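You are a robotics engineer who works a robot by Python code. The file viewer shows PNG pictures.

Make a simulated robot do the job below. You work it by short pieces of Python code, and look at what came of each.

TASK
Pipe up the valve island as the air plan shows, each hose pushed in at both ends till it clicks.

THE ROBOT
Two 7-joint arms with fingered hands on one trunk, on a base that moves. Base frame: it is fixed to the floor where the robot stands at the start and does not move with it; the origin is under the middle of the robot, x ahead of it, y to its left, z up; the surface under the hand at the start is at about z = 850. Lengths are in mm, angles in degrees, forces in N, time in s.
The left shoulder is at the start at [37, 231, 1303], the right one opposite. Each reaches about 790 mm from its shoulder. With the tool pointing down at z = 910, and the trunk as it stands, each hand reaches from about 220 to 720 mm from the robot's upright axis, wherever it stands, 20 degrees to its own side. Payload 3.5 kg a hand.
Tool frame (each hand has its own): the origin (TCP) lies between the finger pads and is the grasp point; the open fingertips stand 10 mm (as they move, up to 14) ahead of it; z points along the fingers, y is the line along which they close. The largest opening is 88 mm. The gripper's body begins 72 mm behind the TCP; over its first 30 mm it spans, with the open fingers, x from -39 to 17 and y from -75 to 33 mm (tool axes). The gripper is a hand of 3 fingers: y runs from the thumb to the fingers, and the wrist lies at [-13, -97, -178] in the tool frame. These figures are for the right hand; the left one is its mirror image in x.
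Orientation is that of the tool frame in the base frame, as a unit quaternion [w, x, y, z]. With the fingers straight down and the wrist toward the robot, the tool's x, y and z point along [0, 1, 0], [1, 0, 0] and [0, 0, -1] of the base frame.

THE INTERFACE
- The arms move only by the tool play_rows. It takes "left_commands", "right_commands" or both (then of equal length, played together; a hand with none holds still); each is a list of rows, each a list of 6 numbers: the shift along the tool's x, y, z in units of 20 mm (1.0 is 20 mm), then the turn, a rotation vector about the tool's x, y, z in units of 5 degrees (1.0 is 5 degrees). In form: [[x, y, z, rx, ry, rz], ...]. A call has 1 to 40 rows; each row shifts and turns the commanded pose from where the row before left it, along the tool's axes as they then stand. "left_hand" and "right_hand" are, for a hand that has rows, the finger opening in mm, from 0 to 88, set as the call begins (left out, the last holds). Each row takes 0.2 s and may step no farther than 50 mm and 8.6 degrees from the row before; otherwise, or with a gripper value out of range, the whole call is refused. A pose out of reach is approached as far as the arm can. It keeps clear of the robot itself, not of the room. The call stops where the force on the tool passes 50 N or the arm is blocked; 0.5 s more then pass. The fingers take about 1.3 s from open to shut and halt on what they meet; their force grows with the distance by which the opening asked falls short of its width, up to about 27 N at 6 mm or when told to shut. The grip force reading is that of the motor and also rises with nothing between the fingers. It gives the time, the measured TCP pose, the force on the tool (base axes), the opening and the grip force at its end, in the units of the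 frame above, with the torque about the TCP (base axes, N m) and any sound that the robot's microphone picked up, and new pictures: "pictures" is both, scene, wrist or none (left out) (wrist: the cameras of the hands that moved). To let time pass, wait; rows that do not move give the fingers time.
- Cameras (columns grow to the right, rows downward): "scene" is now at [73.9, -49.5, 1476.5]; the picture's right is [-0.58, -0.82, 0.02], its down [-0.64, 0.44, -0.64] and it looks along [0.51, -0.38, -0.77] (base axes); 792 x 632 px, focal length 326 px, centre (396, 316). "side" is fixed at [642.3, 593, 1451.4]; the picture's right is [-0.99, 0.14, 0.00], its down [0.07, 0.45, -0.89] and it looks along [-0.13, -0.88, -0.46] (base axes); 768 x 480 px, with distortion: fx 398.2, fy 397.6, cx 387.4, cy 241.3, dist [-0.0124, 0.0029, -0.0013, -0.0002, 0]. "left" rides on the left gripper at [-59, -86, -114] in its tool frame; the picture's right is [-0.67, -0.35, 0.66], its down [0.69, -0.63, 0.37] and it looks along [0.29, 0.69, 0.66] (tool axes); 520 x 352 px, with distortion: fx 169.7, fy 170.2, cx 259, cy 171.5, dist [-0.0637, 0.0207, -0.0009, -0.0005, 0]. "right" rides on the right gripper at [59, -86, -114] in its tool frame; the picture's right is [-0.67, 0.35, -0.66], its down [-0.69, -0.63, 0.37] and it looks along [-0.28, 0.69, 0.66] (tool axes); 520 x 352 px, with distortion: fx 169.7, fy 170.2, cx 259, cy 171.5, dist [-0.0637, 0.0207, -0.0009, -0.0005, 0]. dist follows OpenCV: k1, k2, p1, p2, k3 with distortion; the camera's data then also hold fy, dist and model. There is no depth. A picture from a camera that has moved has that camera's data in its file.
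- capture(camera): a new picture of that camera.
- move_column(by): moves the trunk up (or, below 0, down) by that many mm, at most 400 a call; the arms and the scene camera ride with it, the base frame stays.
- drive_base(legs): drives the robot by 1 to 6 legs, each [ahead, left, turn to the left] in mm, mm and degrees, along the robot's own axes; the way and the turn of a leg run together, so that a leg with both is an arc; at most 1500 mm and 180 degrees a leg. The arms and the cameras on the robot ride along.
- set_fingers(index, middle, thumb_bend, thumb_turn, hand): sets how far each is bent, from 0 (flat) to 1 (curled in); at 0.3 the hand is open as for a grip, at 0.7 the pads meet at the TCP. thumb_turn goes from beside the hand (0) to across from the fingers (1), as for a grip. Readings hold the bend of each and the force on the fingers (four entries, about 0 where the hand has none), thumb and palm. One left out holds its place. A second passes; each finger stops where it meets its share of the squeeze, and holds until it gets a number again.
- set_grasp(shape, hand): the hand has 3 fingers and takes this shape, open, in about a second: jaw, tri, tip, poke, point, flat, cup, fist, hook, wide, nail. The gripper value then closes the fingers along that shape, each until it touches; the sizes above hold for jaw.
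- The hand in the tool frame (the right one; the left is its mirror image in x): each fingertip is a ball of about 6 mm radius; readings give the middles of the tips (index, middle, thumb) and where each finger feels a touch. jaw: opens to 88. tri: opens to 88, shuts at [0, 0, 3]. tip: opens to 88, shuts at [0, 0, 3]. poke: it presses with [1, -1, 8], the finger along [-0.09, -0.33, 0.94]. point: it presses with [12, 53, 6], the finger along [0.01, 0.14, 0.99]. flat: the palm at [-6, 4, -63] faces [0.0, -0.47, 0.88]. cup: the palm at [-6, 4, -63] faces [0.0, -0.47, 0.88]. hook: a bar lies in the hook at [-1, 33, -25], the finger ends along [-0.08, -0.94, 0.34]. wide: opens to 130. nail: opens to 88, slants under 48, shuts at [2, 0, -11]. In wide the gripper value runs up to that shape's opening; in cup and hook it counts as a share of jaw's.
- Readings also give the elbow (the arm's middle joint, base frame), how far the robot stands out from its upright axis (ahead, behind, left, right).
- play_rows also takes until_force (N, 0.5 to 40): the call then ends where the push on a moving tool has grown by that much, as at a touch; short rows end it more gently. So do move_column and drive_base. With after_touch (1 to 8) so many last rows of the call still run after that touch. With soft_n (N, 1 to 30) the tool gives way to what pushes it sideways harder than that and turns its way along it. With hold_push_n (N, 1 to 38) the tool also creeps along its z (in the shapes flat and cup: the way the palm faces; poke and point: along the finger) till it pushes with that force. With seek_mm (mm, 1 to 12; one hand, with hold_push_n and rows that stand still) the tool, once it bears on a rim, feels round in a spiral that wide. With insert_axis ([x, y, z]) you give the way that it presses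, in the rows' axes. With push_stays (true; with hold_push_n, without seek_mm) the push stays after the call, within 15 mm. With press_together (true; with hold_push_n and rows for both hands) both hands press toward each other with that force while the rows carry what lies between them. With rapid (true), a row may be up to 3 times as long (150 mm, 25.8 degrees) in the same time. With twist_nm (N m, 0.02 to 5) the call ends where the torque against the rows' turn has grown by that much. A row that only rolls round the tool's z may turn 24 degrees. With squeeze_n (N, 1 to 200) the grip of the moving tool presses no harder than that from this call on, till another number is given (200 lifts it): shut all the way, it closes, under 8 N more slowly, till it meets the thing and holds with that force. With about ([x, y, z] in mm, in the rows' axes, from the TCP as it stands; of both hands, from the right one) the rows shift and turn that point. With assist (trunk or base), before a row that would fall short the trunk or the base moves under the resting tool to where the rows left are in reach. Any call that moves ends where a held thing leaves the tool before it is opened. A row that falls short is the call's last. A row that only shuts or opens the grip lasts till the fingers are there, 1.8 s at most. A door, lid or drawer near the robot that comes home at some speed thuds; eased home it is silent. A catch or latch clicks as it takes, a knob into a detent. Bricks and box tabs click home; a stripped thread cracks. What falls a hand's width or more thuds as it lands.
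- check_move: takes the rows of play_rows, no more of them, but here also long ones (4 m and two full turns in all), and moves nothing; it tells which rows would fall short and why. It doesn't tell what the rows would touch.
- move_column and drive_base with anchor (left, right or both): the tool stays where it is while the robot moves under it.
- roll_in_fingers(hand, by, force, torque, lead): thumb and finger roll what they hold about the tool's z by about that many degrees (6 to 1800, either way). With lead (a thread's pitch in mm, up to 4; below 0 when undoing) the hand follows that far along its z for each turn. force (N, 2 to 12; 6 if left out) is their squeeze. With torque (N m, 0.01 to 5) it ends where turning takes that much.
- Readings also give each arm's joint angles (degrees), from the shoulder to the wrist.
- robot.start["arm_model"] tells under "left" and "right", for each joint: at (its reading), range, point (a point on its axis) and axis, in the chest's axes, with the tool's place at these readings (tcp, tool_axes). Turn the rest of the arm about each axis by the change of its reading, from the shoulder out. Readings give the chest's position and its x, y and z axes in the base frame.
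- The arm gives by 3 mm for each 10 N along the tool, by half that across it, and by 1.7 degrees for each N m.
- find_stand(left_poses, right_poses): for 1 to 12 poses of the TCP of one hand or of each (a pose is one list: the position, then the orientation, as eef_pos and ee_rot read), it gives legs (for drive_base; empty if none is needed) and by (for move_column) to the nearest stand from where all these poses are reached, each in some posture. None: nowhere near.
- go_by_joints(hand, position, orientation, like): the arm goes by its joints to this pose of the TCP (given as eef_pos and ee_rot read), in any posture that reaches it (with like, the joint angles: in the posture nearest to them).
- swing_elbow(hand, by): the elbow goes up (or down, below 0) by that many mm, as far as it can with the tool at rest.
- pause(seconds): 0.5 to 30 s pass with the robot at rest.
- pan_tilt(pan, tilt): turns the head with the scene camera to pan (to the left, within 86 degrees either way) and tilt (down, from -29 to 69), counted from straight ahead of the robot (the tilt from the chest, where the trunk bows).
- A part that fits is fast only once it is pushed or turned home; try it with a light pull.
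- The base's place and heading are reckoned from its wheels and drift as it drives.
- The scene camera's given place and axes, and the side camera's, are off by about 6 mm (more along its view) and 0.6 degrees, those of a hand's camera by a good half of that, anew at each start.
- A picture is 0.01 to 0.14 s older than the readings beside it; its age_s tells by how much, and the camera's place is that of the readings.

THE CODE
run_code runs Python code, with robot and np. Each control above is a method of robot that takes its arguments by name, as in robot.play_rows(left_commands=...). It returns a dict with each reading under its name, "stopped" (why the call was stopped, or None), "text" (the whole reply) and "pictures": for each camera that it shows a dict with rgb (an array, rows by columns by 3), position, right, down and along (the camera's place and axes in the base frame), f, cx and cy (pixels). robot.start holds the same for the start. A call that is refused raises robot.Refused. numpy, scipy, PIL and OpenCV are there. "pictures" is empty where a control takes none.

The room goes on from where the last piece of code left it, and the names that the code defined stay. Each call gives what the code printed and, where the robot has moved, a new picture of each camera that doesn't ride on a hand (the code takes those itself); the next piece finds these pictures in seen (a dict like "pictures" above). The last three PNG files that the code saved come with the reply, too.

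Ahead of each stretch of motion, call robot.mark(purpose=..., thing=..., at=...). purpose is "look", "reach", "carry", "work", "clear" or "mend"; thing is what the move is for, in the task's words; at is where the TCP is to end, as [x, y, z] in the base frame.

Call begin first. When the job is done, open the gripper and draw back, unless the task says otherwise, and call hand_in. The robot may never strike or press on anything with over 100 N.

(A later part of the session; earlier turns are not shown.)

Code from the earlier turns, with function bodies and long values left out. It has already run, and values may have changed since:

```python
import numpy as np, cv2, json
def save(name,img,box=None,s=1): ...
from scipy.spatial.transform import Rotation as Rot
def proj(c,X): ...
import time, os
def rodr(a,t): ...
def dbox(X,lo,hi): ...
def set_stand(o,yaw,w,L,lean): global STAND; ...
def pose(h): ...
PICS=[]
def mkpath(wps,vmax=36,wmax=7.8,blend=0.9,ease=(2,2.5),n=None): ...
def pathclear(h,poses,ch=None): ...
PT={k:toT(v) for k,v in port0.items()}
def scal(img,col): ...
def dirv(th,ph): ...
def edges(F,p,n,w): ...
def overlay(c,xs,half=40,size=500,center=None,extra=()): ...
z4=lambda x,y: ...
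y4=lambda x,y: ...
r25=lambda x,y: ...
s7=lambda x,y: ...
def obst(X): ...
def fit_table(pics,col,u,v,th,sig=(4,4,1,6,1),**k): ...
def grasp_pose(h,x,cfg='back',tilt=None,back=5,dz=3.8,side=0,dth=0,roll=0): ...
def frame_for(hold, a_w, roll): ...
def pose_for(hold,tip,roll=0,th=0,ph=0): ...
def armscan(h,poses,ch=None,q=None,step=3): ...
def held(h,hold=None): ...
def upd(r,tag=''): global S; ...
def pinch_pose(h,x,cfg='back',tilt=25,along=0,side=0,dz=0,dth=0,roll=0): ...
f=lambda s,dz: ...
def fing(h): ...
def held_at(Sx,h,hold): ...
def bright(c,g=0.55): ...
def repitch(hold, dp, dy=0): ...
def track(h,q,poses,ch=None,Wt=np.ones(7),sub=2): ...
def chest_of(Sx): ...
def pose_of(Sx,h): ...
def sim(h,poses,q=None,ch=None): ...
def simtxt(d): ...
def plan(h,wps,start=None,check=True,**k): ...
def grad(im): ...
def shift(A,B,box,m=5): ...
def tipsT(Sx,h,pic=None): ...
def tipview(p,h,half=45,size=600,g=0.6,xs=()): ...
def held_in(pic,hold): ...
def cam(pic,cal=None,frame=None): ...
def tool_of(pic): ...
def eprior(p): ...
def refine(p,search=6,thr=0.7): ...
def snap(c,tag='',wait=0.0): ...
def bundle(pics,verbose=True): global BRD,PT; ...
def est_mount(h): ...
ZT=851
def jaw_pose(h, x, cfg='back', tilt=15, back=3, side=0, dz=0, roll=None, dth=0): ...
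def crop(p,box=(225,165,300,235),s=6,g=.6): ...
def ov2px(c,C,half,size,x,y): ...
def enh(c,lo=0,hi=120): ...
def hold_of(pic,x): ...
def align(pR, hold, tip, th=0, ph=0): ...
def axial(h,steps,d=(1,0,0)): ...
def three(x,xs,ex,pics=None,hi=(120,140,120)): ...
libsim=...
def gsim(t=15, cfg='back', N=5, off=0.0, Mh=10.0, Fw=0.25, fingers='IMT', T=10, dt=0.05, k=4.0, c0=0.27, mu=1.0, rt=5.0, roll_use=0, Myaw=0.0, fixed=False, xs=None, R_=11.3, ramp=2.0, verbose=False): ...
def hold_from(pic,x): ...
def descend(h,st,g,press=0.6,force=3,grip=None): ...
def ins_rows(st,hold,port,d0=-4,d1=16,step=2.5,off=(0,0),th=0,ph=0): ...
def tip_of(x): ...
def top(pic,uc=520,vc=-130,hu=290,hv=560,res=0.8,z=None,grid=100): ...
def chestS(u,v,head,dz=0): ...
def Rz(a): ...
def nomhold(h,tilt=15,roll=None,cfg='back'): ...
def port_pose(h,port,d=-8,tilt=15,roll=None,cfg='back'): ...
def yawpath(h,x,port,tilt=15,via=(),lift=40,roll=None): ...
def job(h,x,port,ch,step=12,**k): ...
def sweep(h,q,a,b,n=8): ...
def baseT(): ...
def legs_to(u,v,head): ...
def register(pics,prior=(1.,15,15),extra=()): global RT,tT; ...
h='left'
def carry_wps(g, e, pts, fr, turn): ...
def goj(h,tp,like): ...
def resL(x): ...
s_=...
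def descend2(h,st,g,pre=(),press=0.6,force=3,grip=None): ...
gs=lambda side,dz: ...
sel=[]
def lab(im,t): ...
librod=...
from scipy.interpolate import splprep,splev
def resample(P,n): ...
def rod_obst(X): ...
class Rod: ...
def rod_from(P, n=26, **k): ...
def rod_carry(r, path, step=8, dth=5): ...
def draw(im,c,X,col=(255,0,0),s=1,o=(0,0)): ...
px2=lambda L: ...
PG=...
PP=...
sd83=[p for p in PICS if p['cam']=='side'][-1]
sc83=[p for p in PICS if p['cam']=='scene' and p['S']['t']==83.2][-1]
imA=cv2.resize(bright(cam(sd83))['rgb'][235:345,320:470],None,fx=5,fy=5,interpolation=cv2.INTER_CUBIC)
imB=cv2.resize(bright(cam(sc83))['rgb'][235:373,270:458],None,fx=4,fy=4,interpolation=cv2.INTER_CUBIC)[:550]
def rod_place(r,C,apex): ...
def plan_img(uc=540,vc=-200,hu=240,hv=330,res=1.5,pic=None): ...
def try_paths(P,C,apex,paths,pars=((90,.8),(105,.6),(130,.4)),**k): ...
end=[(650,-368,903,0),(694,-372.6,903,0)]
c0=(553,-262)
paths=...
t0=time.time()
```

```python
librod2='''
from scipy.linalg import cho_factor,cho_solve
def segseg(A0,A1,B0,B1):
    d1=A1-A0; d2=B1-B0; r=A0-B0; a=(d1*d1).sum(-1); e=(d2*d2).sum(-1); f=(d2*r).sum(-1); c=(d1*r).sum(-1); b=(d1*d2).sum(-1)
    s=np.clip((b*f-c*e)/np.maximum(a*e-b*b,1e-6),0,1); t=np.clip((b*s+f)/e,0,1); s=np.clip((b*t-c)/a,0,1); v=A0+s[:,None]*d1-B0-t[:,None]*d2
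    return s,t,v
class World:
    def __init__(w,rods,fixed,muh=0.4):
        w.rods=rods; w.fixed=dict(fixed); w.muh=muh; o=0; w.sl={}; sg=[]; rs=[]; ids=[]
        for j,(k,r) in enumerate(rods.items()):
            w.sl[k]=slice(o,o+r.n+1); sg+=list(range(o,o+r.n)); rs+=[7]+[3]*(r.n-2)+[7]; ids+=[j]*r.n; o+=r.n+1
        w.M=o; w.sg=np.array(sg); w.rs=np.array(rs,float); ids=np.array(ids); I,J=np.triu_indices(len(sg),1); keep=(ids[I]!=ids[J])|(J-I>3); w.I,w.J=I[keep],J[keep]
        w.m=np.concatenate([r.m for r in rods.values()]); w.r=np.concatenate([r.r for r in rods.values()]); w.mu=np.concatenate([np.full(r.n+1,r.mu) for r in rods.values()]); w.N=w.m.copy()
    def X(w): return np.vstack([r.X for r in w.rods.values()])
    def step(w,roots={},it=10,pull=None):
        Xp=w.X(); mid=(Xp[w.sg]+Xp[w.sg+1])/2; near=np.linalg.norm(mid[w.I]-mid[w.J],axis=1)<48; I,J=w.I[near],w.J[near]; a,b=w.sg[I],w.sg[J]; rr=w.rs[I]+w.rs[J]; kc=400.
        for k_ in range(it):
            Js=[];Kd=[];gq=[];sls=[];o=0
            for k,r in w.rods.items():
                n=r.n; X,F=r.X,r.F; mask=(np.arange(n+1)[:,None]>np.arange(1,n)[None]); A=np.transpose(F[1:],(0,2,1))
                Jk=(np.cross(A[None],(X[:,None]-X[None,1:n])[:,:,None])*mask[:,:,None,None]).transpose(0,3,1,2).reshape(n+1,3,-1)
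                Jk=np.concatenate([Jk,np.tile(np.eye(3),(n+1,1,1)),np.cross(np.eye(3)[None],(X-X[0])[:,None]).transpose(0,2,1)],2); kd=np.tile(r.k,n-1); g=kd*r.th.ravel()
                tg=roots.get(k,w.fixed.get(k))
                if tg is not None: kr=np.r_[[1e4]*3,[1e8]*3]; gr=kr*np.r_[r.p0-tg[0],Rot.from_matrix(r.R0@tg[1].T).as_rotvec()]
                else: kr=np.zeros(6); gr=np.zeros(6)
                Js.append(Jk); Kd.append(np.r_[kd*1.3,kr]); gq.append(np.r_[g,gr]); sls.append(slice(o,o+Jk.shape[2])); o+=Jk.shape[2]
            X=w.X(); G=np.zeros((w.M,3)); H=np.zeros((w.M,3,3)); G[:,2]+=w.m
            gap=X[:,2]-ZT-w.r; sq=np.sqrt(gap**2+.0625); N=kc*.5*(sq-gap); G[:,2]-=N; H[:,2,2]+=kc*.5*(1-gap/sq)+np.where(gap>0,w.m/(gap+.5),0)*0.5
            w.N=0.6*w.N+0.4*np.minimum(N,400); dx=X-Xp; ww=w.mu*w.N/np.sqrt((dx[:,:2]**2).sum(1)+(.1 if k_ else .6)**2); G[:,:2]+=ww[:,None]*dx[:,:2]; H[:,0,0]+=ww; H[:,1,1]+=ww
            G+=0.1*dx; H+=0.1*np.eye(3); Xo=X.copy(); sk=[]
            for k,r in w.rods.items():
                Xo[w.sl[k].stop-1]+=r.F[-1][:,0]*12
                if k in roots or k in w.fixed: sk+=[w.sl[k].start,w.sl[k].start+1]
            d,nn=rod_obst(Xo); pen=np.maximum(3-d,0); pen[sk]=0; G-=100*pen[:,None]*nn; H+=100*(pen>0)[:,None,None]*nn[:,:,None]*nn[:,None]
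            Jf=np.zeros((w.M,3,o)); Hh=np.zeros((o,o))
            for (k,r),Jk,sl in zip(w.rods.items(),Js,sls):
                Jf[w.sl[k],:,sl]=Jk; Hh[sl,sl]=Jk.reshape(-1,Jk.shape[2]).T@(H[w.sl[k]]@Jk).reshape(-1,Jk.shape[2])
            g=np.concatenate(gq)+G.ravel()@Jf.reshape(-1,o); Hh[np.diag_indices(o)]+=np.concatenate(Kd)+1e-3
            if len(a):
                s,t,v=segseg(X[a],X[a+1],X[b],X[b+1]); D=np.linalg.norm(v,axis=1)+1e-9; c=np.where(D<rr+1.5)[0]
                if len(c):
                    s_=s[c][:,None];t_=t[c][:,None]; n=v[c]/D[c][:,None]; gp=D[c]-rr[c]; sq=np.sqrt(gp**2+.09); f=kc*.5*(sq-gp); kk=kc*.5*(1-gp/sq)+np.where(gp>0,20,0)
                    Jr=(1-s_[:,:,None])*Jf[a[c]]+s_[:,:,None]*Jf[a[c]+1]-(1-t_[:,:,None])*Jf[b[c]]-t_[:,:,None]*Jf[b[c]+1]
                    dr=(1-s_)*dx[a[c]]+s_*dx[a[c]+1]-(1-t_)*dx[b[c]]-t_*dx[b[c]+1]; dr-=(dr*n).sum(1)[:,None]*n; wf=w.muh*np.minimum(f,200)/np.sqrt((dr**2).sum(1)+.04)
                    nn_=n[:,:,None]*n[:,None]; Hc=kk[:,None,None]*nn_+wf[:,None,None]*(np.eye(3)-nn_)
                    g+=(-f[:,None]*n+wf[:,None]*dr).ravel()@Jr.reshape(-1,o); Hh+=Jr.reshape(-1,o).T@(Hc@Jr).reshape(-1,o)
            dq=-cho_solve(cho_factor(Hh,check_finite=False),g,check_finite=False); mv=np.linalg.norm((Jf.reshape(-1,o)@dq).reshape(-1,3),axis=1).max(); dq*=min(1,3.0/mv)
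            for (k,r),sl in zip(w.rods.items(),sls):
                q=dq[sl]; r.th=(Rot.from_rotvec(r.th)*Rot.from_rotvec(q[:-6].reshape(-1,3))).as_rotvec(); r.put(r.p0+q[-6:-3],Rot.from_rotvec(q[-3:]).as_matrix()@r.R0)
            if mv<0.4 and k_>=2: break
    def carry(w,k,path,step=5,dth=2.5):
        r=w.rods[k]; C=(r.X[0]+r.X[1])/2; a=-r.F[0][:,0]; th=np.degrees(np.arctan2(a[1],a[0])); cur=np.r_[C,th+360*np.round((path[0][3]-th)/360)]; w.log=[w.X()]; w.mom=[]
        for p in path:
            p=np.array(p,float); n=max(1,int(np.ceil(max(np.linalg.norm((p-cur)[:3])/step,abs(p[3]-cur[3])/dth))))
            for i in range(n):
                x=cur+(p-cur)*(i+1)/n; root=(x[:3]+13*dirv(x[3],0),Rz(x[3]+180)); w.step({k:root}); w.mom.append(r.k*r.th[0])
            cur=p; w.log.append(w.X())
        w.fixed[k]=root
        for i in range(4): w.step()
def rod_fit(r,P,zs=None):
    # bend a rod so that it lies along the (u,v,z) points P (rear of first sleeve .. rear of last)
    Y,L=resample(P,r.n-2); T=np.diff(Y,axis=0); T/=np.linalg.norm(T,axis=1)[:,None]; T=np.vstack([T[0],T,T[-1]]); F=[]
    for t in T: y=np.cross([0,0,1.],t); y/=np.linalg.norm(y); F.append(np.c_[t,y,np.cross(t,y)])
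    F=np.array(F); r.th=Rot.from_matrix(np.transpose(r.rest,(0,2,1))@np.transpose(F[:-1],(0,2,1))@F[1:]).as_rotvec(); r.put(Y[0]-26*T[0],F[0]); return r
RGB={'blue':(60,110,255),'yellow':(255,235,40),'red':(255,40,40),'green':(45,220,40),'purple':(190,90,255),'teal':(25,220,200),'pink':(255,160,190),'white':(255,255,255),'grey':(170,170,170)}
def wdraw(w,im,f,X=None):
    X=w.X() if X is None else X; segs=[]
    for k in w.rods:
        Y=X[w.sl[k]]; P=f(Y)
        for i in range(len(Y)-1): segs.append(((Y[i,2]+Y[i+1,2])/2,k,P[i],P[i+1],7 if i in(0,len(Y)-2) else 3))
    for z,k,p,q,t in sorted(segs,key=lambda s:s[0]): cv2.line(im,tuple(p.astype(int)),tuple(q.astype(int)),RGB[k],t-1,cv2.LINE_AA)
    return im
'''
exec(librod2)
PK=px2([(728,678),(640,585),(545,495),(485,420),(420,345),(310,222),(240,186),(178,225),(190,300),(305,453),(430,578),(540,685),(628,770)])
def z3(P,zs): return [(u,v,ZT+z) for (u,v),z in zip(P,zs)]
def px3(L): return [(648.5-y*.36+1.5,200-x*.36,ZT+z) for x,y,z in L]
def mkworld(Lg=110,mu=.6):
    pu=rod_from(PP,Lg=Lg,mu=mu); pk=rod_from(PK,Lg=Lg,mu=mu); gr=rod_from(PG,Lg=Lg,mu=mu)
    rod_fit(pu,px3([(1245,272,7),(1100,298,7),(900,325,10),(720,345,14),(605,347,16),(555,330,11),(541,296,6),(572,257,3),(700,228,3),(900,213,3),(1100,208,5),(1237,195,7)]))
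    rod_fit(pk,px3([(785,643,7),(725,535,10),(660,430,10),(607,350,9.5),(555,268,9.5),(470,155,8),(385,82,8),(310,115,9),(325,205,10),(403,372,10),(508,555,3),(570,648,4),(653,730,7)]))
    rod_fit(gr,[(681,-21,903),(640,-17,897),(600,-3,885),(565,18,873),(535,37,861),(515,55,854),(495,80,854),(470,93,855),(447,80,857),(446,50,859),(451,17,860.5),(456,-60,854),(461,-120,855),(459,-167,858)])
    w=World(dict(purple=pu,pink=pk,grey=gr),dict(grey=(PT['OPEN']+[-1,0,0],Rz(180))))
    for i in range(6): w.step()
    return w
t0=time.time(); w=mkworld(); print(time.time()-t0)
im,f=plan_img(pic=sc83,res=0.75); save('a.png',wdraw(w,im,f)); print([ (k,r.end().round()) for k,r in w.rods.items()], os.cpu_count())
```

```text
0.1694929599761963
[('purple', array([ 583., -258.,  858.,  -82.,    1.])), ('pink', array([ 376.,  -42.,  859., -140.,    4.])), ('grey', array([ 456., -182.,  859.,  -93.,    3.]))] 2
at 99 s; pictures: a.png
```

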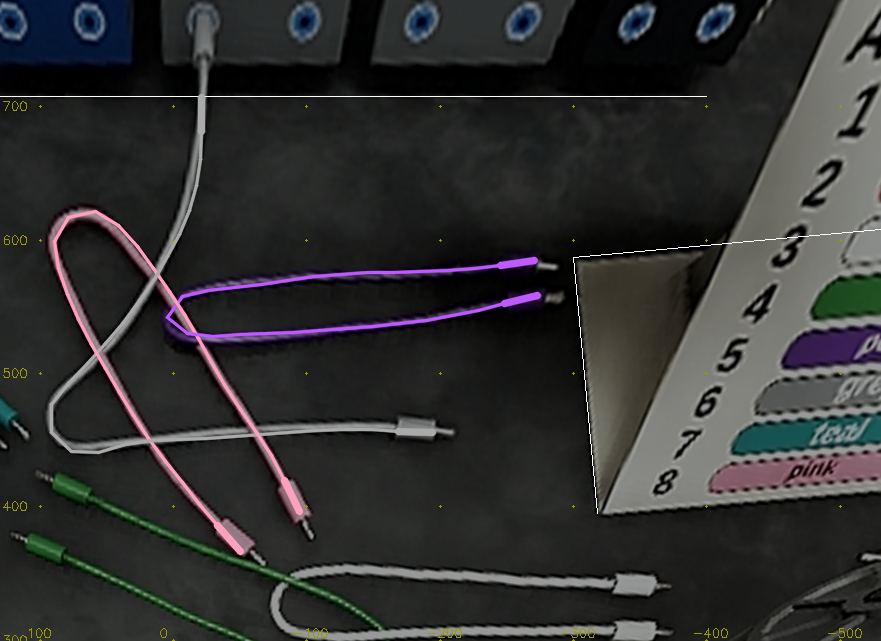

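```python
def wtry(mk,k,paths,pars=((110,.6),),cols=3,**kw):
    ims=[]
    for path in paths:
      for Lg,mu in pars:
        t0=time.time(); w=mk(Lg,mu); c0=(w.rods[k].X[0]+w.rods[k].X[1])/2; w.carry(k,path); im,f=plan_img(**kw); im=(im*0.6).astype(np.uint8)
        cv2.polylines(im,[f(np.array([list(c0)+[0]]+[list(p) for p in path],float)).astype(np.int32)],False,(0,255,0),1); ims.append(wdraw(w,im,f))
        M=np.abs(np.array(w.mom)); print({n:r.end()[:4].round().astype(int).tolist() for n,r in w.rods.items()},'M/1e3 max',(M.max(0)/1e3).round(),'end',(M[-1]/1e3).round(),round(time.time()-t0))
    while len(ims)%cols: ims.append(ims[-1]*0)
    return np.vstack([np.hstack(ims[i:i+cols]) for i in range(0,len(ims),cols)])
paths=[[(553,-259,886,-83),(585,-262,898,-54),(635,-300,903,-12)]+end,
 [(553,-259,900,-83),(480,-230,1000,-60),(500,-230,1100,-20),(630,-290,1000,0)]+end,
 [(553,-259,900,-83),(560,-100,920,-30),(560,-50,920,0),(560,-230,920,0),(630,-290,910,0)]+end]
save('a.png',wtry(mkworld,'purple',paths,pic=sc83))
```

```text
{'purple': [665, -385, 858, -75], 'pink': [363, -17, 859, -170], 'grey': [469, -198, 858, -88]} M/1e3 max [ 3.  7. 32.] end [ 3.  7. 29.] 2
{'purple': [692, -372, 858, -58], 'pink': [371, -41, 859, -143], 'grey': [461, -183, 858, -89]} M/1e3 max [ 6. 30. 21.] end [ 2.  7. 19.] 4
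{'purple': [659, -391, 858, -74], 'pink': [364, -23, 859, -164], 'grey': [468, -196, 858, -89]} M/1e3 max [ 7. 12. 31.] end [ 3.  7. 27.] 5
at 99 s; pictures: a.png
```

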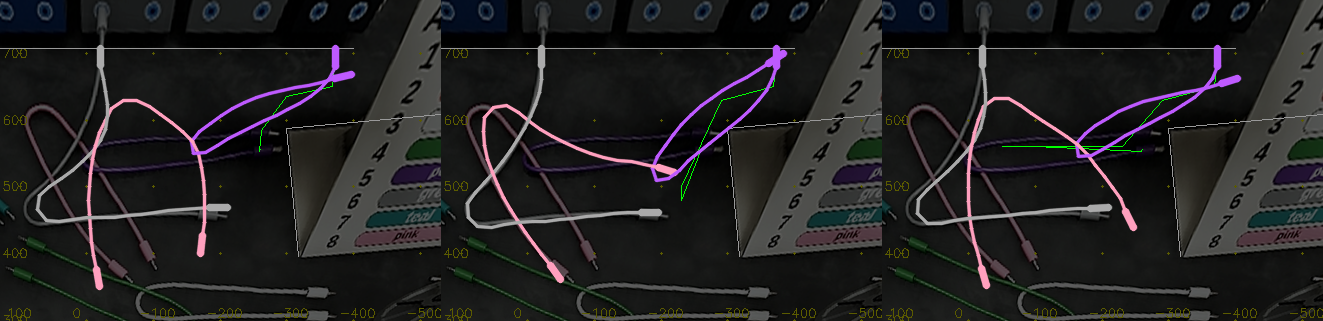

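```python
paths=[[(553,-259,900,-83),(450,-220,1050,-70),(450,-220,1180,-30),(540,-220,1150,0),(630,-290,1020,0)]+end,
 [(553,-259,900,-83),(480,-180,1100,-60),(500,-180,1230,-10),(600,-200,1130,10),(640,-300,980,0)]+end,
 [(553,-259,900,-83),(380,-230,980,-90),(360,-220,1100,-40),(480,-220,1050,0),(630,-290,930,0)]+end]
save('a.png',wtry(mkworld,'purple',paths,pars=((90,.8),(110,.6),(130,.4)),pic=sc83))
```

```text
{'purple': [641, -257, 858, -16], 'pink': [373, -41, 859, -142], 'grey': [459, -183, 859, -90]} M/1e3 max [ 3. 22.  8.] end [0. 6. 2.] 5
{'purple': [682, -296, 859, -13], 'pink': [371, -40, 859, -145], 'grey': [462, -182, 859, -89]} M/1e3 max [ 7. 33. 13.] end [0. 9. 3.] 5
{'purple': [684, -242, 858, 28], 'pink': [367, -37, 859, -148], 'grey': [472, -183, 859, -85]} M/1e3 max [11. 47. 19.] end [ 1. 12.  1.] 5
{'purple': [653, -260, 858, -30], 'pink': [372, -42, 859, -142], 'grey': [459, -183, 858, -90]} M/1e3 max [ 4. 24.  8.] end [0. 6. 4.] 5
{'purple': [686, -321, 859, -33], 'pink': [371, -40, 859, -145], 'grey': [462, -183, 859, -88]} M/1e3 max [ 8. 36. 12.] end [0. 9. 6.] 4
{'purple': [673, -203, 858, 36], 'pink': [369, -38, 859, -148], 'grey': [473, -182, 859, -85]} M/1e3 max [13. 50. 17.] end [ 1. 12.  2.] 4
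{'purple': [654, -243, 858, -24], 'pink': [373, -41, 859, -142], 'grey': [459, -185, 858, -89]} M/1e3 max [ 3. 21. 11.] end [0. 6. 4.] 5
{'purple': [679, -225, 858, 22], 'pink': [370, -40, 859, -145], 'grey': [462, -183, 859, -88]} M/1e3 max [ 6. 33. 18.] end [0. 9. 2.] 5
{'purple': [670, -209, 858, 37], 'pink': [367, -37, 859, -148], 'grey': [471, -182, 859, -85]} M/1e3 max [10. 43. 22.] end [ 1. 12.  1.] 5
at 99 s; pictures: a.png
```

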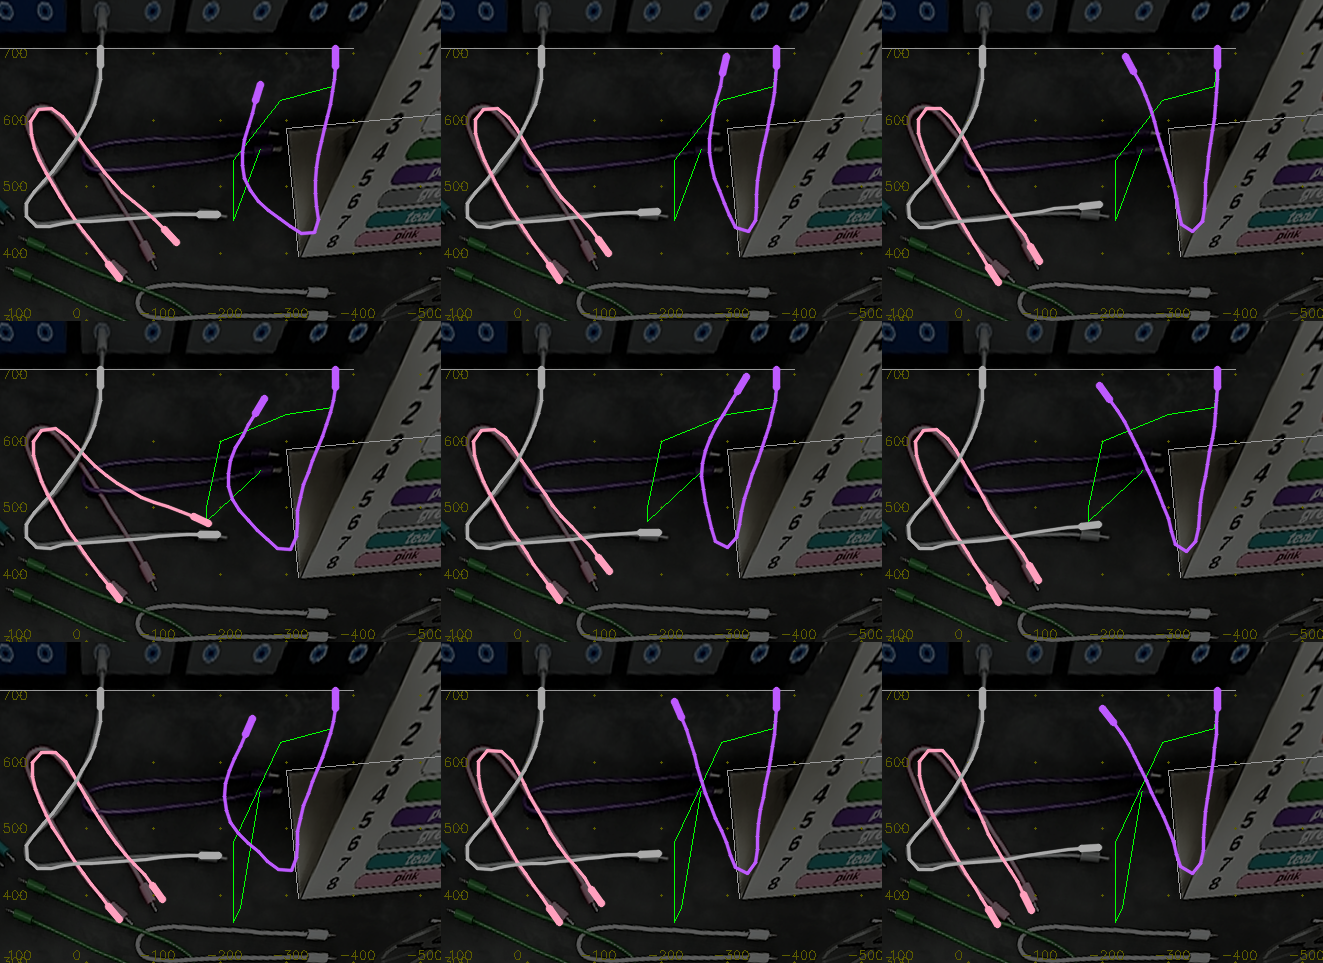

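```python
paths=[[(553,-259,890,-83),(400,-235,950,-90),(370,-225,990,-50),(470,-220,980,0),(620,-280,920,0)]+end,
 [(553,-259,890,-83),(420,-235,980,-85),(400,-225,1030,-40),(500,-225,1000,0),(620,-280,920,0)]+end,
 [(553,-259,890,-83),(400,-235,920,-90),(350,-235,940,-50),(450,-230,940,0),(620,-280,915,0)]+end]
save('a.png',wtry(mkworld,'purple',paths,pars=((90,.8),(110,.6),(130,.4)),pic=sc83))
w=mkworld(); w.carry('purple',paths[1]); ims=[]
for X_ in w.log[1:7]:
    im,f=plan_img(pic=sc83,uc=480,hu=260); ims.append(wdraw(w,(im*.6).astype(np.uint8),f,X_))
save('b.png',np.vstack([np.hstack(ims[:3]),np.hstack(ims[3:])]))
```

```text
{'purple': [643, -324, 858, -86], 'pink': [373, -41, 858, -140], 'grey': [470, -190, 858, -86]} M/1e3 max [ 3. 13. 18.] end [ 1.  5. 15.] 4
{'purple': [691, -378, 858, -56], 'pink': [370, -40, 859, -144], 'grey': [471, -187, 858, -87]} M/1e3 max [ 5. 19. 25.] end [ 2.  7. 20.] 4
{'purple': [680, -402, 858, -53], 'pink': [356, -41, 859, -158], 'grey': [524, -203, 857, -70]} M/1e3 max [ 8. 27. 33.] end [ 5.  7. 27.] 4
{'purple': [638, -324, 858, -94], 'pink': [373, -41, 859, -141], 'grey': [460, -184, 858, -90]} M/1e3 max [ 3. 16. 17.] end [ 1.  5. 14.] 4
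{'purple': [692, -378, 858, -57], 'pink': [370, -40, 859, -143], 'grey': [470, -186, 858, -87]} M/1e3 max [ 5. 24. 24.] end [ 2.  7. 20.] 4
{'purple': [695, -388, 858, -48], 'pink': [355, -43, 859, -158], 'grey': [525, -205, 857, -70]} M/1e3 max [ 8. 35. 33.] end [ 5.  7. 27.] 4
{'purple': [642, -318, 858, -87], 'pink': [373, -41, 858, -140], 'grey': [469, -190, 858, -87]} M/1e3 max [ 2. 10. 18.] end [ 1.  5. 16.] 5
{'purple': [692, -376, 858, -57], 'pink': [369, -40, 859, -145], 'grey': [477, -190, 858, -86]} M/1e3 max [ 4. 14. 25.] end [ 2.  7. 20.] 5
{'purple': [677, -404, 858, -54], 'pink': [355, -41, 859, -158], 'grey': [523, -204, 857, -70]} M/1e3 max [ 7. 20. 35.] end [ 5.  7. 26.] 4
at 99 s; pictures: a.png, b.png
```

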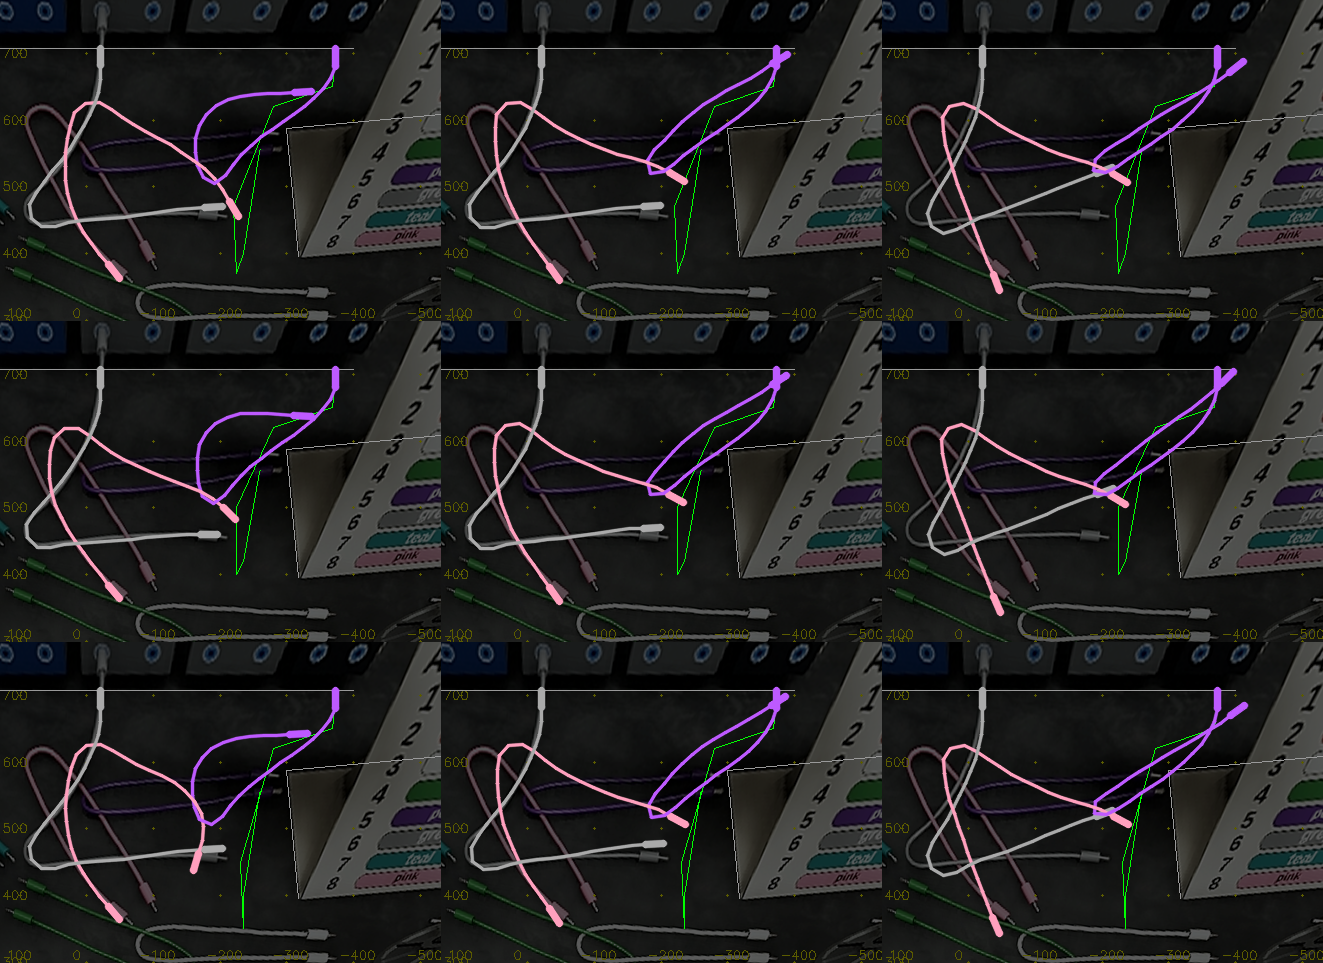

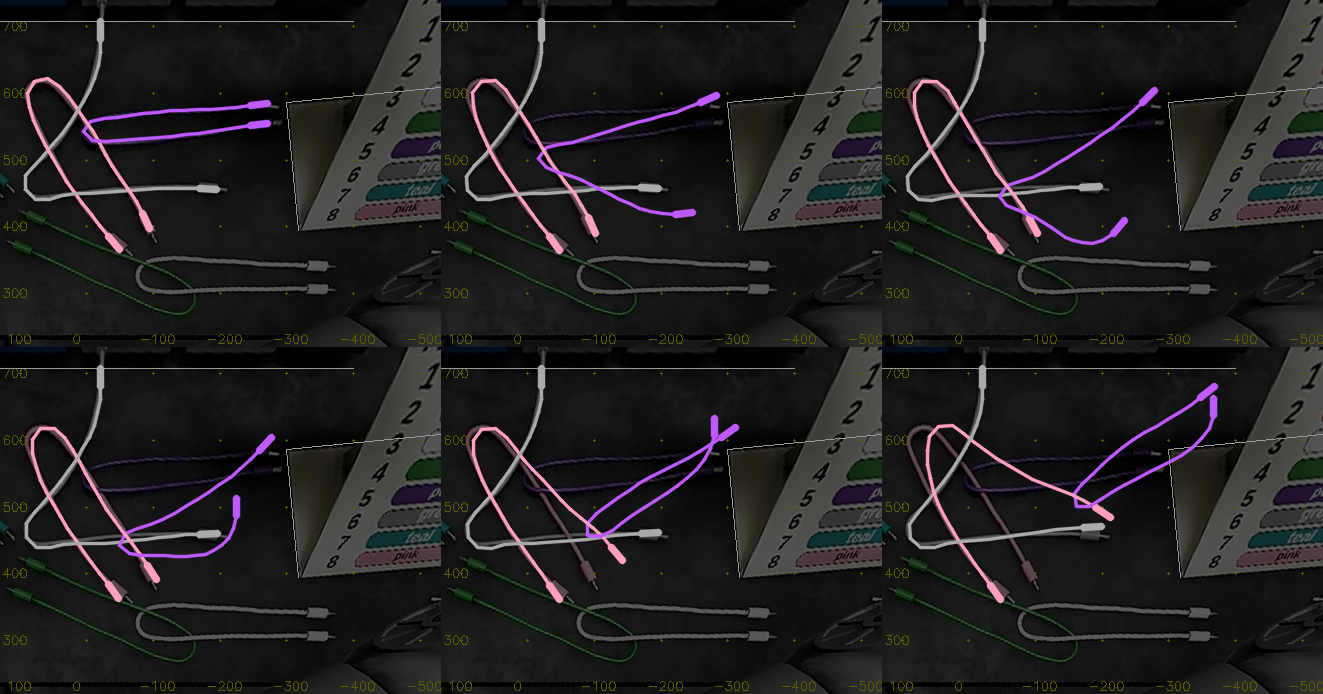

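```python
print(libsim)
for Mh in (3,10,20):
    for N in (5,8):
        o=gsim(N=N,Mh=Mh,T=8); print(Mh,N,o if not isinstance(o,np.ndarray) else o[::20].round(1))
```

```text
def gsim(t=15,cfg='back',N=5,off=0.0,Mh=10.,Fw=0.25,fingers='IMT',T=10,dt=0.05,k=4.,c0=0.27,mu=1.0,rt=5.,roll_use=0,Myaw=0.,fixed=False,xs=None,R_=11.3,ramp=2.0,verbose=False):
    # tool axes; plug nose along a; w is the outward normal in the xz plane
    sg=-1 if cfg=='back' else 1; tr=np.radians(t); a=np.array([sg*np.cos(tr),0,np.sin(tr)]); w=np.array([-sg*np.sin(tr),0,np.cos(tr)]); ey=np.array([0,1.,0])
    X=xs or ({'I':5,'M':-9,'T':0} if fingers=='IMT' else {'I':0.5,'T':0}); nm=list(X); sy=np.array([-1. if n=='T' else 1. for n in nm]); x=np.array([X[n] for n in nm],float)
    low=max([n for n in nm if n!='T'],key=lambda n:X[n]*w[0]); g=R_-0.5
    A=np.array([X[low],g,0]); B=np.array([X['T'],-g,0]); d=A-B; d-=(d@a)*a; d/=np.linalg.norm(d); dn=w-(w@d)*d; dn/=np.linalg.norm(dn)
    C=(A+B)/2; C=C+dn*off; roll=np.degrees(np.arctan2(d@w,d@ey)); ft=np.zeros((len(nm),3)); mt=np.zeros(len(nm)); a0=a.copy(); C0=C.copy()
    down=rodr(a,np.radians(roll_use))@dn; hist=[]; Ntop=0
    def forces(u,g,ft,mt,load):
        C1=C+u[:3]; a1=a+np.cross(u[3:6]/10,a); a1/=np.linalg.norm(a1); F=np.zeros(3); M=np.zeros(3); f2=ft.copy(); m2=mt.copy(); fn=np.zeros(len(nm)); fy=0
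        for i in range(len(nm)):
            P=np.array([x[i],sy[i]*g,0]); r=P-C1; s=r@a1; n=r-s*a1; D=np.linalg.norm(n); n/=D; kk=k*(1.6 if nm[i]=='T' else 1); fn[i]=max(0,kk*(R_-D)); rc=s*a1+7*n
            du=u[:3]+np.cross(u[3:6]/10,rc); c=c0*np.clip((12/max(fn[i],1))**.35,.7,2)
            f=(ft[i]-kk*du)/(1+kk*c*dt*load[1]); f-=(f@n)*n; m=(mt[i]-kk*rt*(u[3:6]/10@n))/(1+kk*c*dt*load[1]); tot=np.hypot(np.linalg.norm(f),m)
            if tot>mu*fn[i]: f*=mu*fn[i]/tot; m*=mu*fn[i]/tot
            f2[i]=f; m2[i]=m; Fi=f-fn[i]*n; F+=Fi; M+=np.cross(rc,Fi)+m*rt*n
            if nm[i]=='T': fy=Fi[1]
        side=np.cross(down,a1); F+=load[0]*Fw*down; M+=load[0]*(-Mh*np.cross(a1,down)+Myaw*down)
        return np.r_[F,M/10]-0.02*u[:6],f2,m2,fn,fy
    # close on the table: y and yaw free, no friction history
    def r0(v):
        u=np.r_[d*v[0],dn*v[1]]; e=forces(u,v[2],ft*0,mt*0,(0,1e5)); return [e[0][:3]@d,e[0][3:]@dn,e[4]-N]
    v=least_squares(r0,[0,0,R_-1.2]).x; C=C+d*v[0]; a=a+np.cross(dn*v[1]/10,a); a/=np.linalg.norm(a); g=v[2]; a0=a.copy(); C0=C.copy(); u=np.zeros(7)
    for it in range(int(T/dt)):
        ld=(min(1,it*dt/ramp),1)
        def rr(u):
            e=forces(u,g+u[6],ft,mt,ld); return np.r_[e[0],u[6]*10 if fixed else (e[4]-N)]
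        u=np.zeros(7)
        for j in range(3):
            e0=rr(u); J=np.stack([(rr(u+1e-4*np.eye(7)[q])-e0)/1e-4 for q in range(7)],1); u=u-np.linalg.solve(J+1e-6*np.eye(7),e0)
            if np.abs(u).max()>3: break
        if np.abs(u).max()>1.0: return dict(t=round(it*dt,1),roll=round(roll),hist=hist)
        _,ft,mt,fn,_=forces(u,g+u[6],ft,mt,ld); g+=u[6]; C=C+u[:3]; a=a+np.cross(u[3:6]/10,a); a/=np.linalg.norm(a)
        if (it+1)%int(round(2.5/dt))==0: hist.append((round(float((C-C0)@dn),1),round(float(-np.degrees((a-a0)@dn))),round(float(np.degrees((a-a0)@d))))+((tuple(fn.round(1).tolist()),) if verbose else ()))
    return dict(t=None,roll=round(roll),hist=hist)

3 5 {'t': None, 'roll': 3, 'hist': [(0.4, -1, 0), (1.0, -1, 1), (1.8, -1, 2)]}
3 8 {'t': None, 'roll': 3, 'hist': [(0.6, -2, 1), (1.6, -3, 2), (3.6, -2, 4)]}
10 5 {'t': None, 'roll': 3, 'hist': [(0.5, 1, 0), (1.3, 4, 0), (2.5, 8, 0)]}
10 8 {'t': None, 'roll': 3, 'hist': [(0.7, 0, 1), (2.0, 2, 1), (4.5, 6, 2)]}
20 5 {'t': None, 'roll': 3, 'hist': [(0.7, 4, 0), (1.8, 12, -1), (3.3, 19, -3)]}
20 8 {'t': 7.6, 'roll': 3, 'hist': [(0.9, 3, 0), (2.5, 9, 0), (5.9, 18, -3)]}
at 99 s; pictures: none, as the robot has not moved
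```

```python
def tool_at(h,x,tilt=15,dth=0,roll=None):
    # tool pose for the nominal hold with the sleeve's middle at x=(u,v,z,theta[,pitch])
    p,R=jaw_pose(h,[0,0,ZT+7,0,0],'back',tilt,roll=roll); p=p-[0,0,ZT+7]; Rr=Rz(x[3]+dth)@rodr(np.array([0,-1.,0]),np.radians(x[4] if len(x)>4 else 0))
    return np.array(x[:3],float)+Rr@p,Rr@R
def carry_path(h,path,tilt=15,**k): return [tool_at(h,x,tilt,**k) for x in path]
endp=[(640,-355,906,0),(708.1-28-9,-372.6,903.2,0)]
paths=[[(552,-261,888,-83),(400,-235,980,-90),(390,-235,1130,-45),(490,-225,1070,0),(620,-275,935,0)]+endp,
 [(552,-261,888,-83),(430,-240,1020,-85),(420,-235,1160,-40),(500,-220,1080,0),(620,-275,935,0)]+endp,
 [(552,-261,888,-83),(380,-245,980,-90),(360,-245,1100,-45),(480,-230,1050,0),(620,-275,935,0)]+endp]
for path in paths: rows,poses,ok=plan(h,carry_path(h,path),vmax=44,wmax=8.3,ease=(2.5,3))
save('a.png',wtry(mkworld,'purple',[p+[(694,-372.6,903,0)] for p in paths],pars=((90,.8),(110,.6),(130,.4)),pic=sc83))
```

```text
24 rows; every row is in reach | err 0.922 arm 34(row 0) hand 14 self 160 limit 0 q4min 71 q6min 6 dq 28 end [-66, 147, 58, 76, -28, 10, 113] (14, 'island', 0)
24 rows; every row is in reach | err 0.917 arm 33(row 0) hand 13 self 173 limit 0 q4min 71 q6min 1 dq 20 end [-66, 147, 57, 76, -26, 10, 111] (13, 'island', 0)
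25 rows; every row is in reach | err 0.022 arm 34(row 0) hand 14 self 137 limit 0 q4min 71 q6min 45 dq 13 end [48, 54, -41, 72, -120, 52, 134] (15, 'island', 0)
{'purple': [638, -254, 858, -22], 'pink': [373, -41, 859, -142], 'grey': [459, -183, 858, -90]} M/1e3 max [ 3. 21.  9.] end [0. 6. 3.] 5
{'purple': [682, -246, 859, 14], 'pink': [369, -40, 859, -145], 'grey': [462, -183, 859, -88]} M/1e3 max [ 6. 33. 15.] end [0. 9. 2.] 5
{'purple': [683, -232, 858, 29], 'pink': [365, -36, 859, -149], 'grey': [472, -184, 859, -86]} M/1e3 max [10. 45. 21.] end [ 1. 12.  1.] 4
{'purple': [642, -271, 858, -29], 'pink': [373, -41, 859, -142], 'grey': [459, -183, 859, -90]} M/1e3 max [ 3. 22.  8.] end [0. 6. 3.] 4
{'purple': [682, -275, 859, -3], 'pink': [370, -40, 859, -145], 'grey': [462, -183, 859, -88]} M/1e3 max [ 6. 33. 13.] end [0. 9. 3.] 4
{'purple': [684, -241, 858, 29], 'pink': [366, -36, 859, -150], 'grey': [472, -183, 859, -85]} M/1e3 max [10. 46. 19.] end [ 1. 12.  1.] 4
{'purple': [648, -255, 858, -25], 'pink': [373, -41, 859, -142], 'grey': [458, -183, 858, -90]} M/1e3 max [ 3. 20.  9.] end [0. 6. 4.] 4
{'purple': [682, -233, 858, 20], 'pink': [370, -39, 859, -146], 'grey': [461, -183, 859, -88]} M/1e3 max [ 5. 31. 15.] end [0. 9. 2.] 4
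{'purple': [679, -225, 858, 31], 'pink': [366, -35, 859, -150], 'grey': [470, -183, 859, -85]} M/1e3 max [ 9. 41. 21.] end [ 1. 12.  1.] 4
at 99 s; pictures: scene, side, a.png
```

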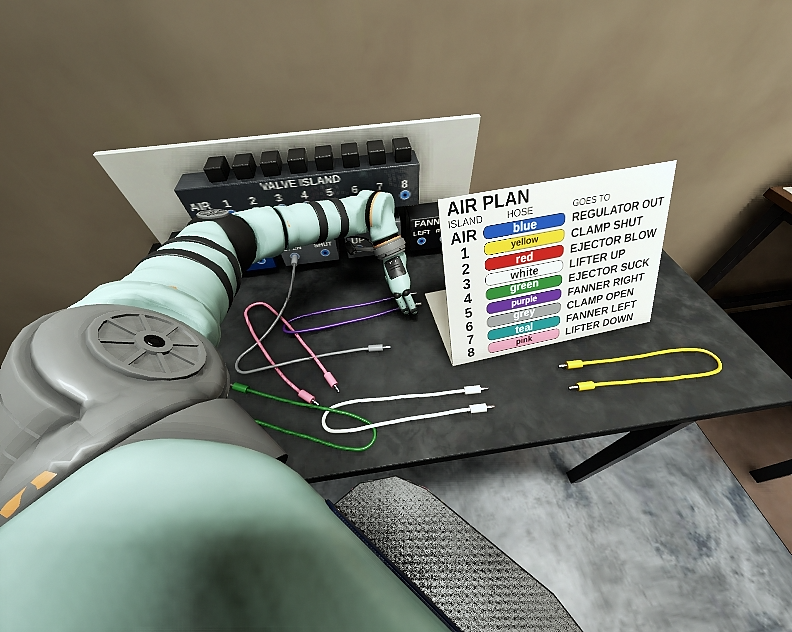

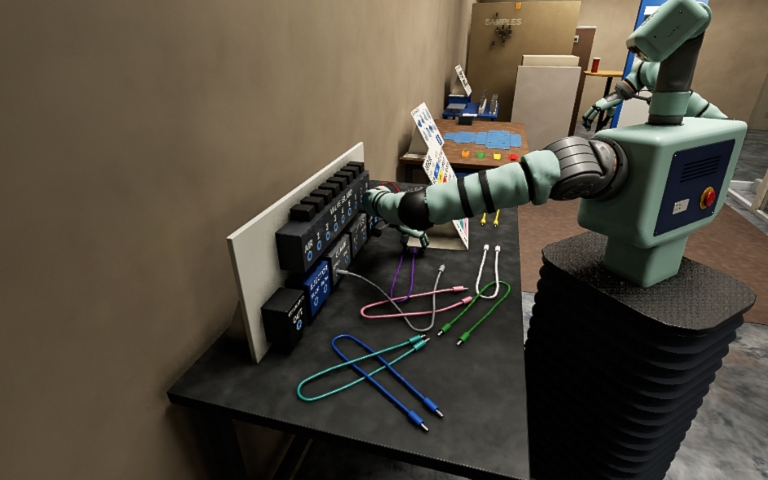

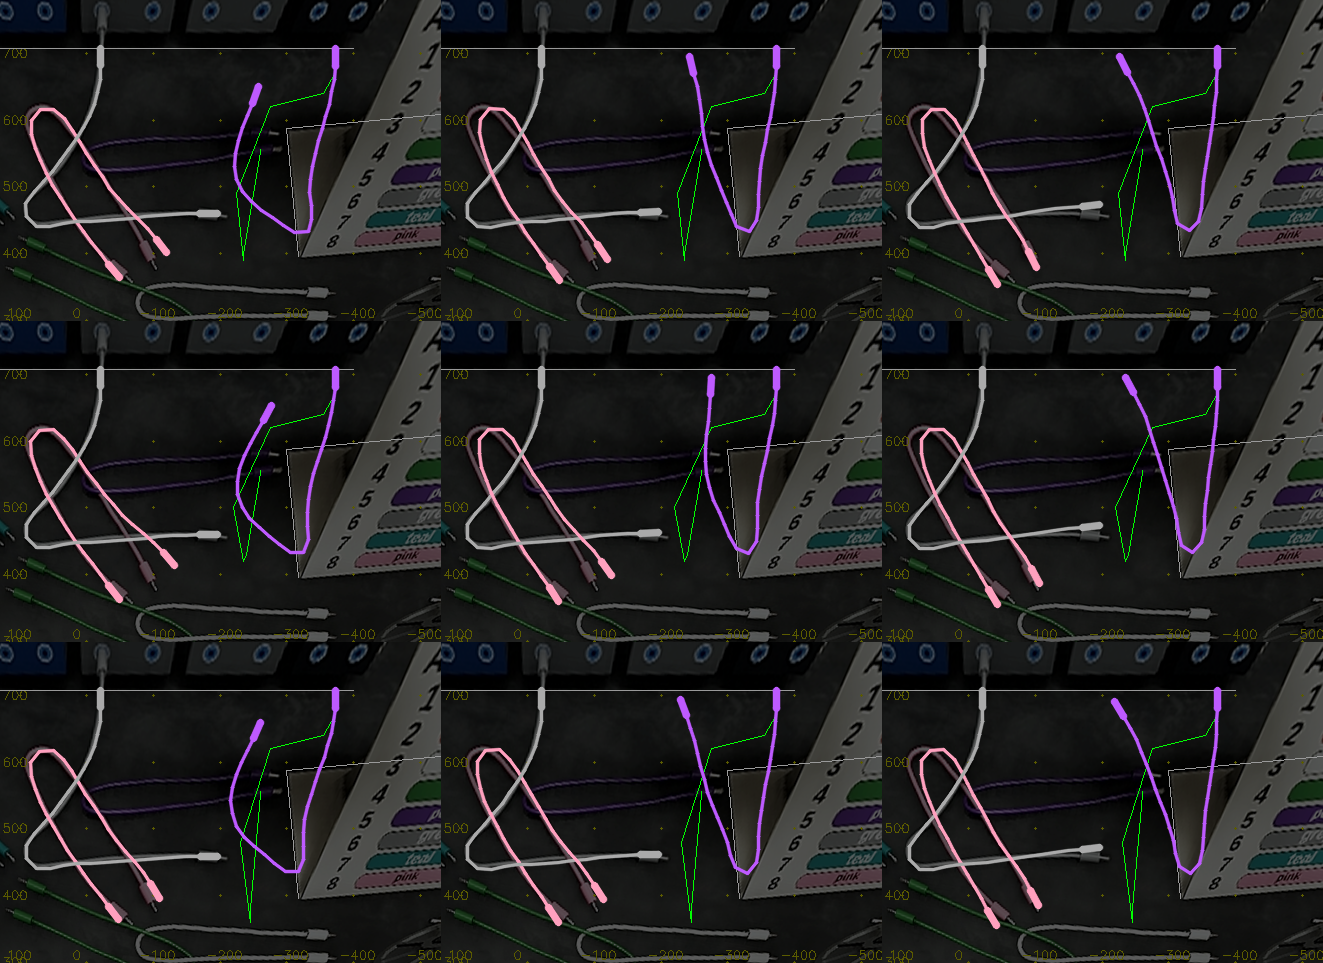

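```python
st=pose(h); cands=[]
for u2,v2,z2,t2 in [(380,-290,1110,-45),(380,-320,1110,-45),(400,-290,1120,-55),(360,-300,1080,-45),(420,-280,1140,-60),(360,-340,1100,-50),(400,-300,1100,-35)]:
  for p3 in [(490,-240,1050,0),(500,-235,1040,-10)]:
    path=[(552,-261,888,-83),(u2+30,-255,985,-88),(u2,v2,z2,t2),p3,(620,-275,935,0)]+endp
    poses=mkpath([st]+carry_path(h,path),vmax=44,wmax=8.3,ease=(2.5,3)); d=sim(h,poses); print((u2,v2,z2,t2),p3,len(poses),simtxt(d),pathclear(h,poses[5:-3])[0],d['Q'][:,[0,1,3]].min(0).round(),d['Q'][:,[0,1,3]].max(0).round()); cands.append(path)
```

```text
(380, -290, 1110, -45) (490, -240, 1050, 0) 24 err 0.000 arm 34(row 0) hand 14 self 151 limit 1 q4min 71 q6min 51 dq 13 end [48, 54, -41, 72, -119, 52, 134] (18, 'plan', 6) [22. 54. 72.] [ 48.  94. 136.]
(380, -290, 1110, -45) (500, -235, 1040, -10) 22 err 0.000 arm 34(row 0) hand 14 self 160 limit 10 q4min 71 q6min 51 dq 14 end [47, 54, -40, 72, -120, 53, 134] (24, 'plan', 5) [20. 54. 72.] [ 47.  94. 134.]
(380, -320, 1110, -45) (490, -240, 1050, 0) 24 err 0.000 arm 34(row 0) hand 14 self 153 limit 2 q4min 71 q6min 52 dq 14 end [47, 54, -40, 72, -120, 53, 134] (18, 'plan', 6) [22. 54. 72.] [ 49.  92. 136.]
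(380, -320, 1110, -45) (500, -235, 1040, -10) 22 err 0.000 arm 34(row 0) hand 14 self 162 limit 11 q4min 71 q6min 52 dq 14 end [47, 54, -39, 72, -121, 53, 133] (24, 'plan', 5) [19. 54. 72.] [ 48.  92. 132.]
(400, -290, 1120, -55) (490, -240, 1050, 0) 23 err 0.000 arm 33(row 0) hand 14 self 168 limit 2 q4min 71 q6min 50 dq 14 end [48, 55, -42, 72, -119, 51, 134] (19, 'plan', 6) [24. 55. 72.] [ 48.  96. 134.]
(400, -290, 1120, -55) (500, -235, 1040, -10) 22 err 0.000 arm 33(row 0) hand 13 self 191 limit 13 q4min 71 q6min 49 dq 14 end [48, 54, -41, 72, -119, 52, 134] (25, 'plan', 6) [20. 54. 72.] [ 48.  96. 130.]
(360, -300, 1080, -45) (490, -240, 1050, 0) 24 err 0.000 arm 34(row 0) hand 14 self 138 limit 3 q4min 71 q6min 53 dq 15 end [47, 54, -39, 72, -121, 53, 133] (18, 'plan', 6) [21. 54. 72.] [ 47.  91. 138.]
(360, -300, 1080, -45) (500, -235, 1040, -10) 23 err 0.000 arm 34(row 0) hand 14 self 146 limit 7 q4min 71 q6min 53 dq 14 end [47, 53, -39, 72, -122, 54, 133] (24, 'plan', 6) [18. 53. 72.] [ 47.  91. 136.]
(420, -280, 1140, -60) (490, -240, 1050, 0) 23 err 0.000 arm 33(row 0) hand 13 self 174 limit 1 q4min 71 q6min 49 dq 13 end [49, 55, -44, 72, -118, 50, 135] (19, 'plan', 6) [25. 55. 72.] [ 49.  98. 134.]
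(420, -280, 1140, -60) (500, -235, 1040, -10) 22 err 0.000 arm 33(row 0) hand 13 self 200 limit 14 q4min 71 q6min 47 dq 13 end [48, 55, -43, 72, -118, 51, 135] (25, 'plan', 5) [22. 55. 72.] [ 48.  98. 129.]
(360, -340, 1100, -50) (490, -240, 1050, 0) 24 err 0.000 arm 34(row 0) hand 14 self 150 limit 4 q4min 71 q6min 53 dq 15 end [47, 53, -39, 72, -121, 54, 133] (18, 'plan', 6) [21. 53. 72.] [ 52.  90. 136.]
(360, -340, 1100, -50) (500, -235, 1040, -10) 23 err 0.000 arm 34(row 0) hand 14 self 159 limit 11 q4min 71 q6min 54 dq 15 end [46, 53, -38, 72, -122, 54, 133] (23, 'plan', 6) [18. 53. 72.] [ 51.  90. 132.]
(400, -300, 1100, -35) (490, -240, 1050, 0) 23 err 0.000 arm 33(row 0) hand 13 self 151 limit 2 q4min 71 q6min 51 dq 14 end [48, 54, -42, 72, -119, 52, 134] (18, 'plan', 6) [24. 54. 72.] [ 48.  93. 136.]
(400, -300, 1100, -35) (500, -235, 1040, -10) 22 err 0.000 arm 33(row 0) hand 13 self 161 limit 10 q4min 71 q6min 50 dq 14 end [47, 54, -41, 72, -120, 52, 134] (23, 'plan', 6) [21. 54. 72.] [ 47.  93. 134.]
at 99 s; pictures: none, as the robot has not moved
```

```python
paths=[[(552,-261,888,-83),(420,-255,985,-88),(385,-285,1140,-50),(495,-225,1060,-14),(620,-268,935,-3)]+endp,
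       [(552,-261,888,-83),(410,-255,985,-88),(370,-300,1135,-50),(495,-222,1050,-14),(620,-268,935,-3)]+endp]
def smooth_path(h,poses,tilt=15):
    H=nomhold(h,tilt); out=[]
    for p,R in poses: a=R@H['a']; out.append(np.r_[p+R@H['C'],np.degrees(np.arctan2(a[1],a[0]))])
    out=np.array(out); out[:,3]=np.degrees(np.unwrap(np.radians(out[:,3]))); return [tuple(x) for x in out]
sm=[]
for path in paths:
    poses=mkpath([st]+carry_path(h,path),vmax=44,wmax=8.3,ease=(2.5,3)); d=sim(h,poses); print(len(poses),simtxt(d),pathclear(h,poses[5:-3])[0]); sm.append(smooth_path(h,poses)+[(694,-372.6,903,0)])
save('a.png',wtry(mkworld,'purple',sm,pars=((90,.8),(110,.6),(130,.4)),pic=sc83))
```

```text
22 err 0.000 arm 34(row 0) hand 14 self 174 limit 12 q4min 71 q6min 47 dq 14 end [48, 54, -41, 72, -120, 52, 134] (31, 'plan', 6)
22 err 0.000 arm 34(row 0) hand 14 self 163 limit 11 q4min 71 q6min 48 dq 15 end [47, 54, -40, 72, -121, 53, 133] (34, 'plan', 5)
{'purple': [638, -264, 858, -23], 'pink': [373, -41, 859, -142], 'grey': [459, -183, 859, -90]} M/1e3 max [ 3. 21.  7.] end [0. 6. 2.] 4
{'purple': [683, -291, 859, -13], 'pink': [368, -39, 859, -146], 'grey': [462, -183, 859, -88]} M/1e3 max [ 6. 31. 12.] end [0. 9. 3.] 4
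{'purple': [683, -268, 858, 26], 'pink': [362, -34, 859, -153], 'grey': [471, -184, 859, -85]} M/1e3 max [ 9. 42. 19.] end [ 0. 12.  2.] 4
{'purple': [636, -258, 858, -19], 'pink': [373, -41, 859, -142], 'grey': [459, -183, 858, -90]} M/1e3 max [ 3. 20.  7.] end [0. 6. 2.] 4
{'purple': [682, -285, 859, -9], 'pink': [370, -39, 859, -146], 'grey': [462, -183, 859, -88]} M/1e3 max [ 5. 31. 11.] end [0. 9. 3.] 4
{'purple': [683, -269, 858, 26], 'pink': [362, -34, 859, -153], 'grey': [471, -184, 859, -85]} M/1e3 max [ 8. 41. 18.] end [ 0. 12.  2.] 5
at 99 s; pictures: a.png
```

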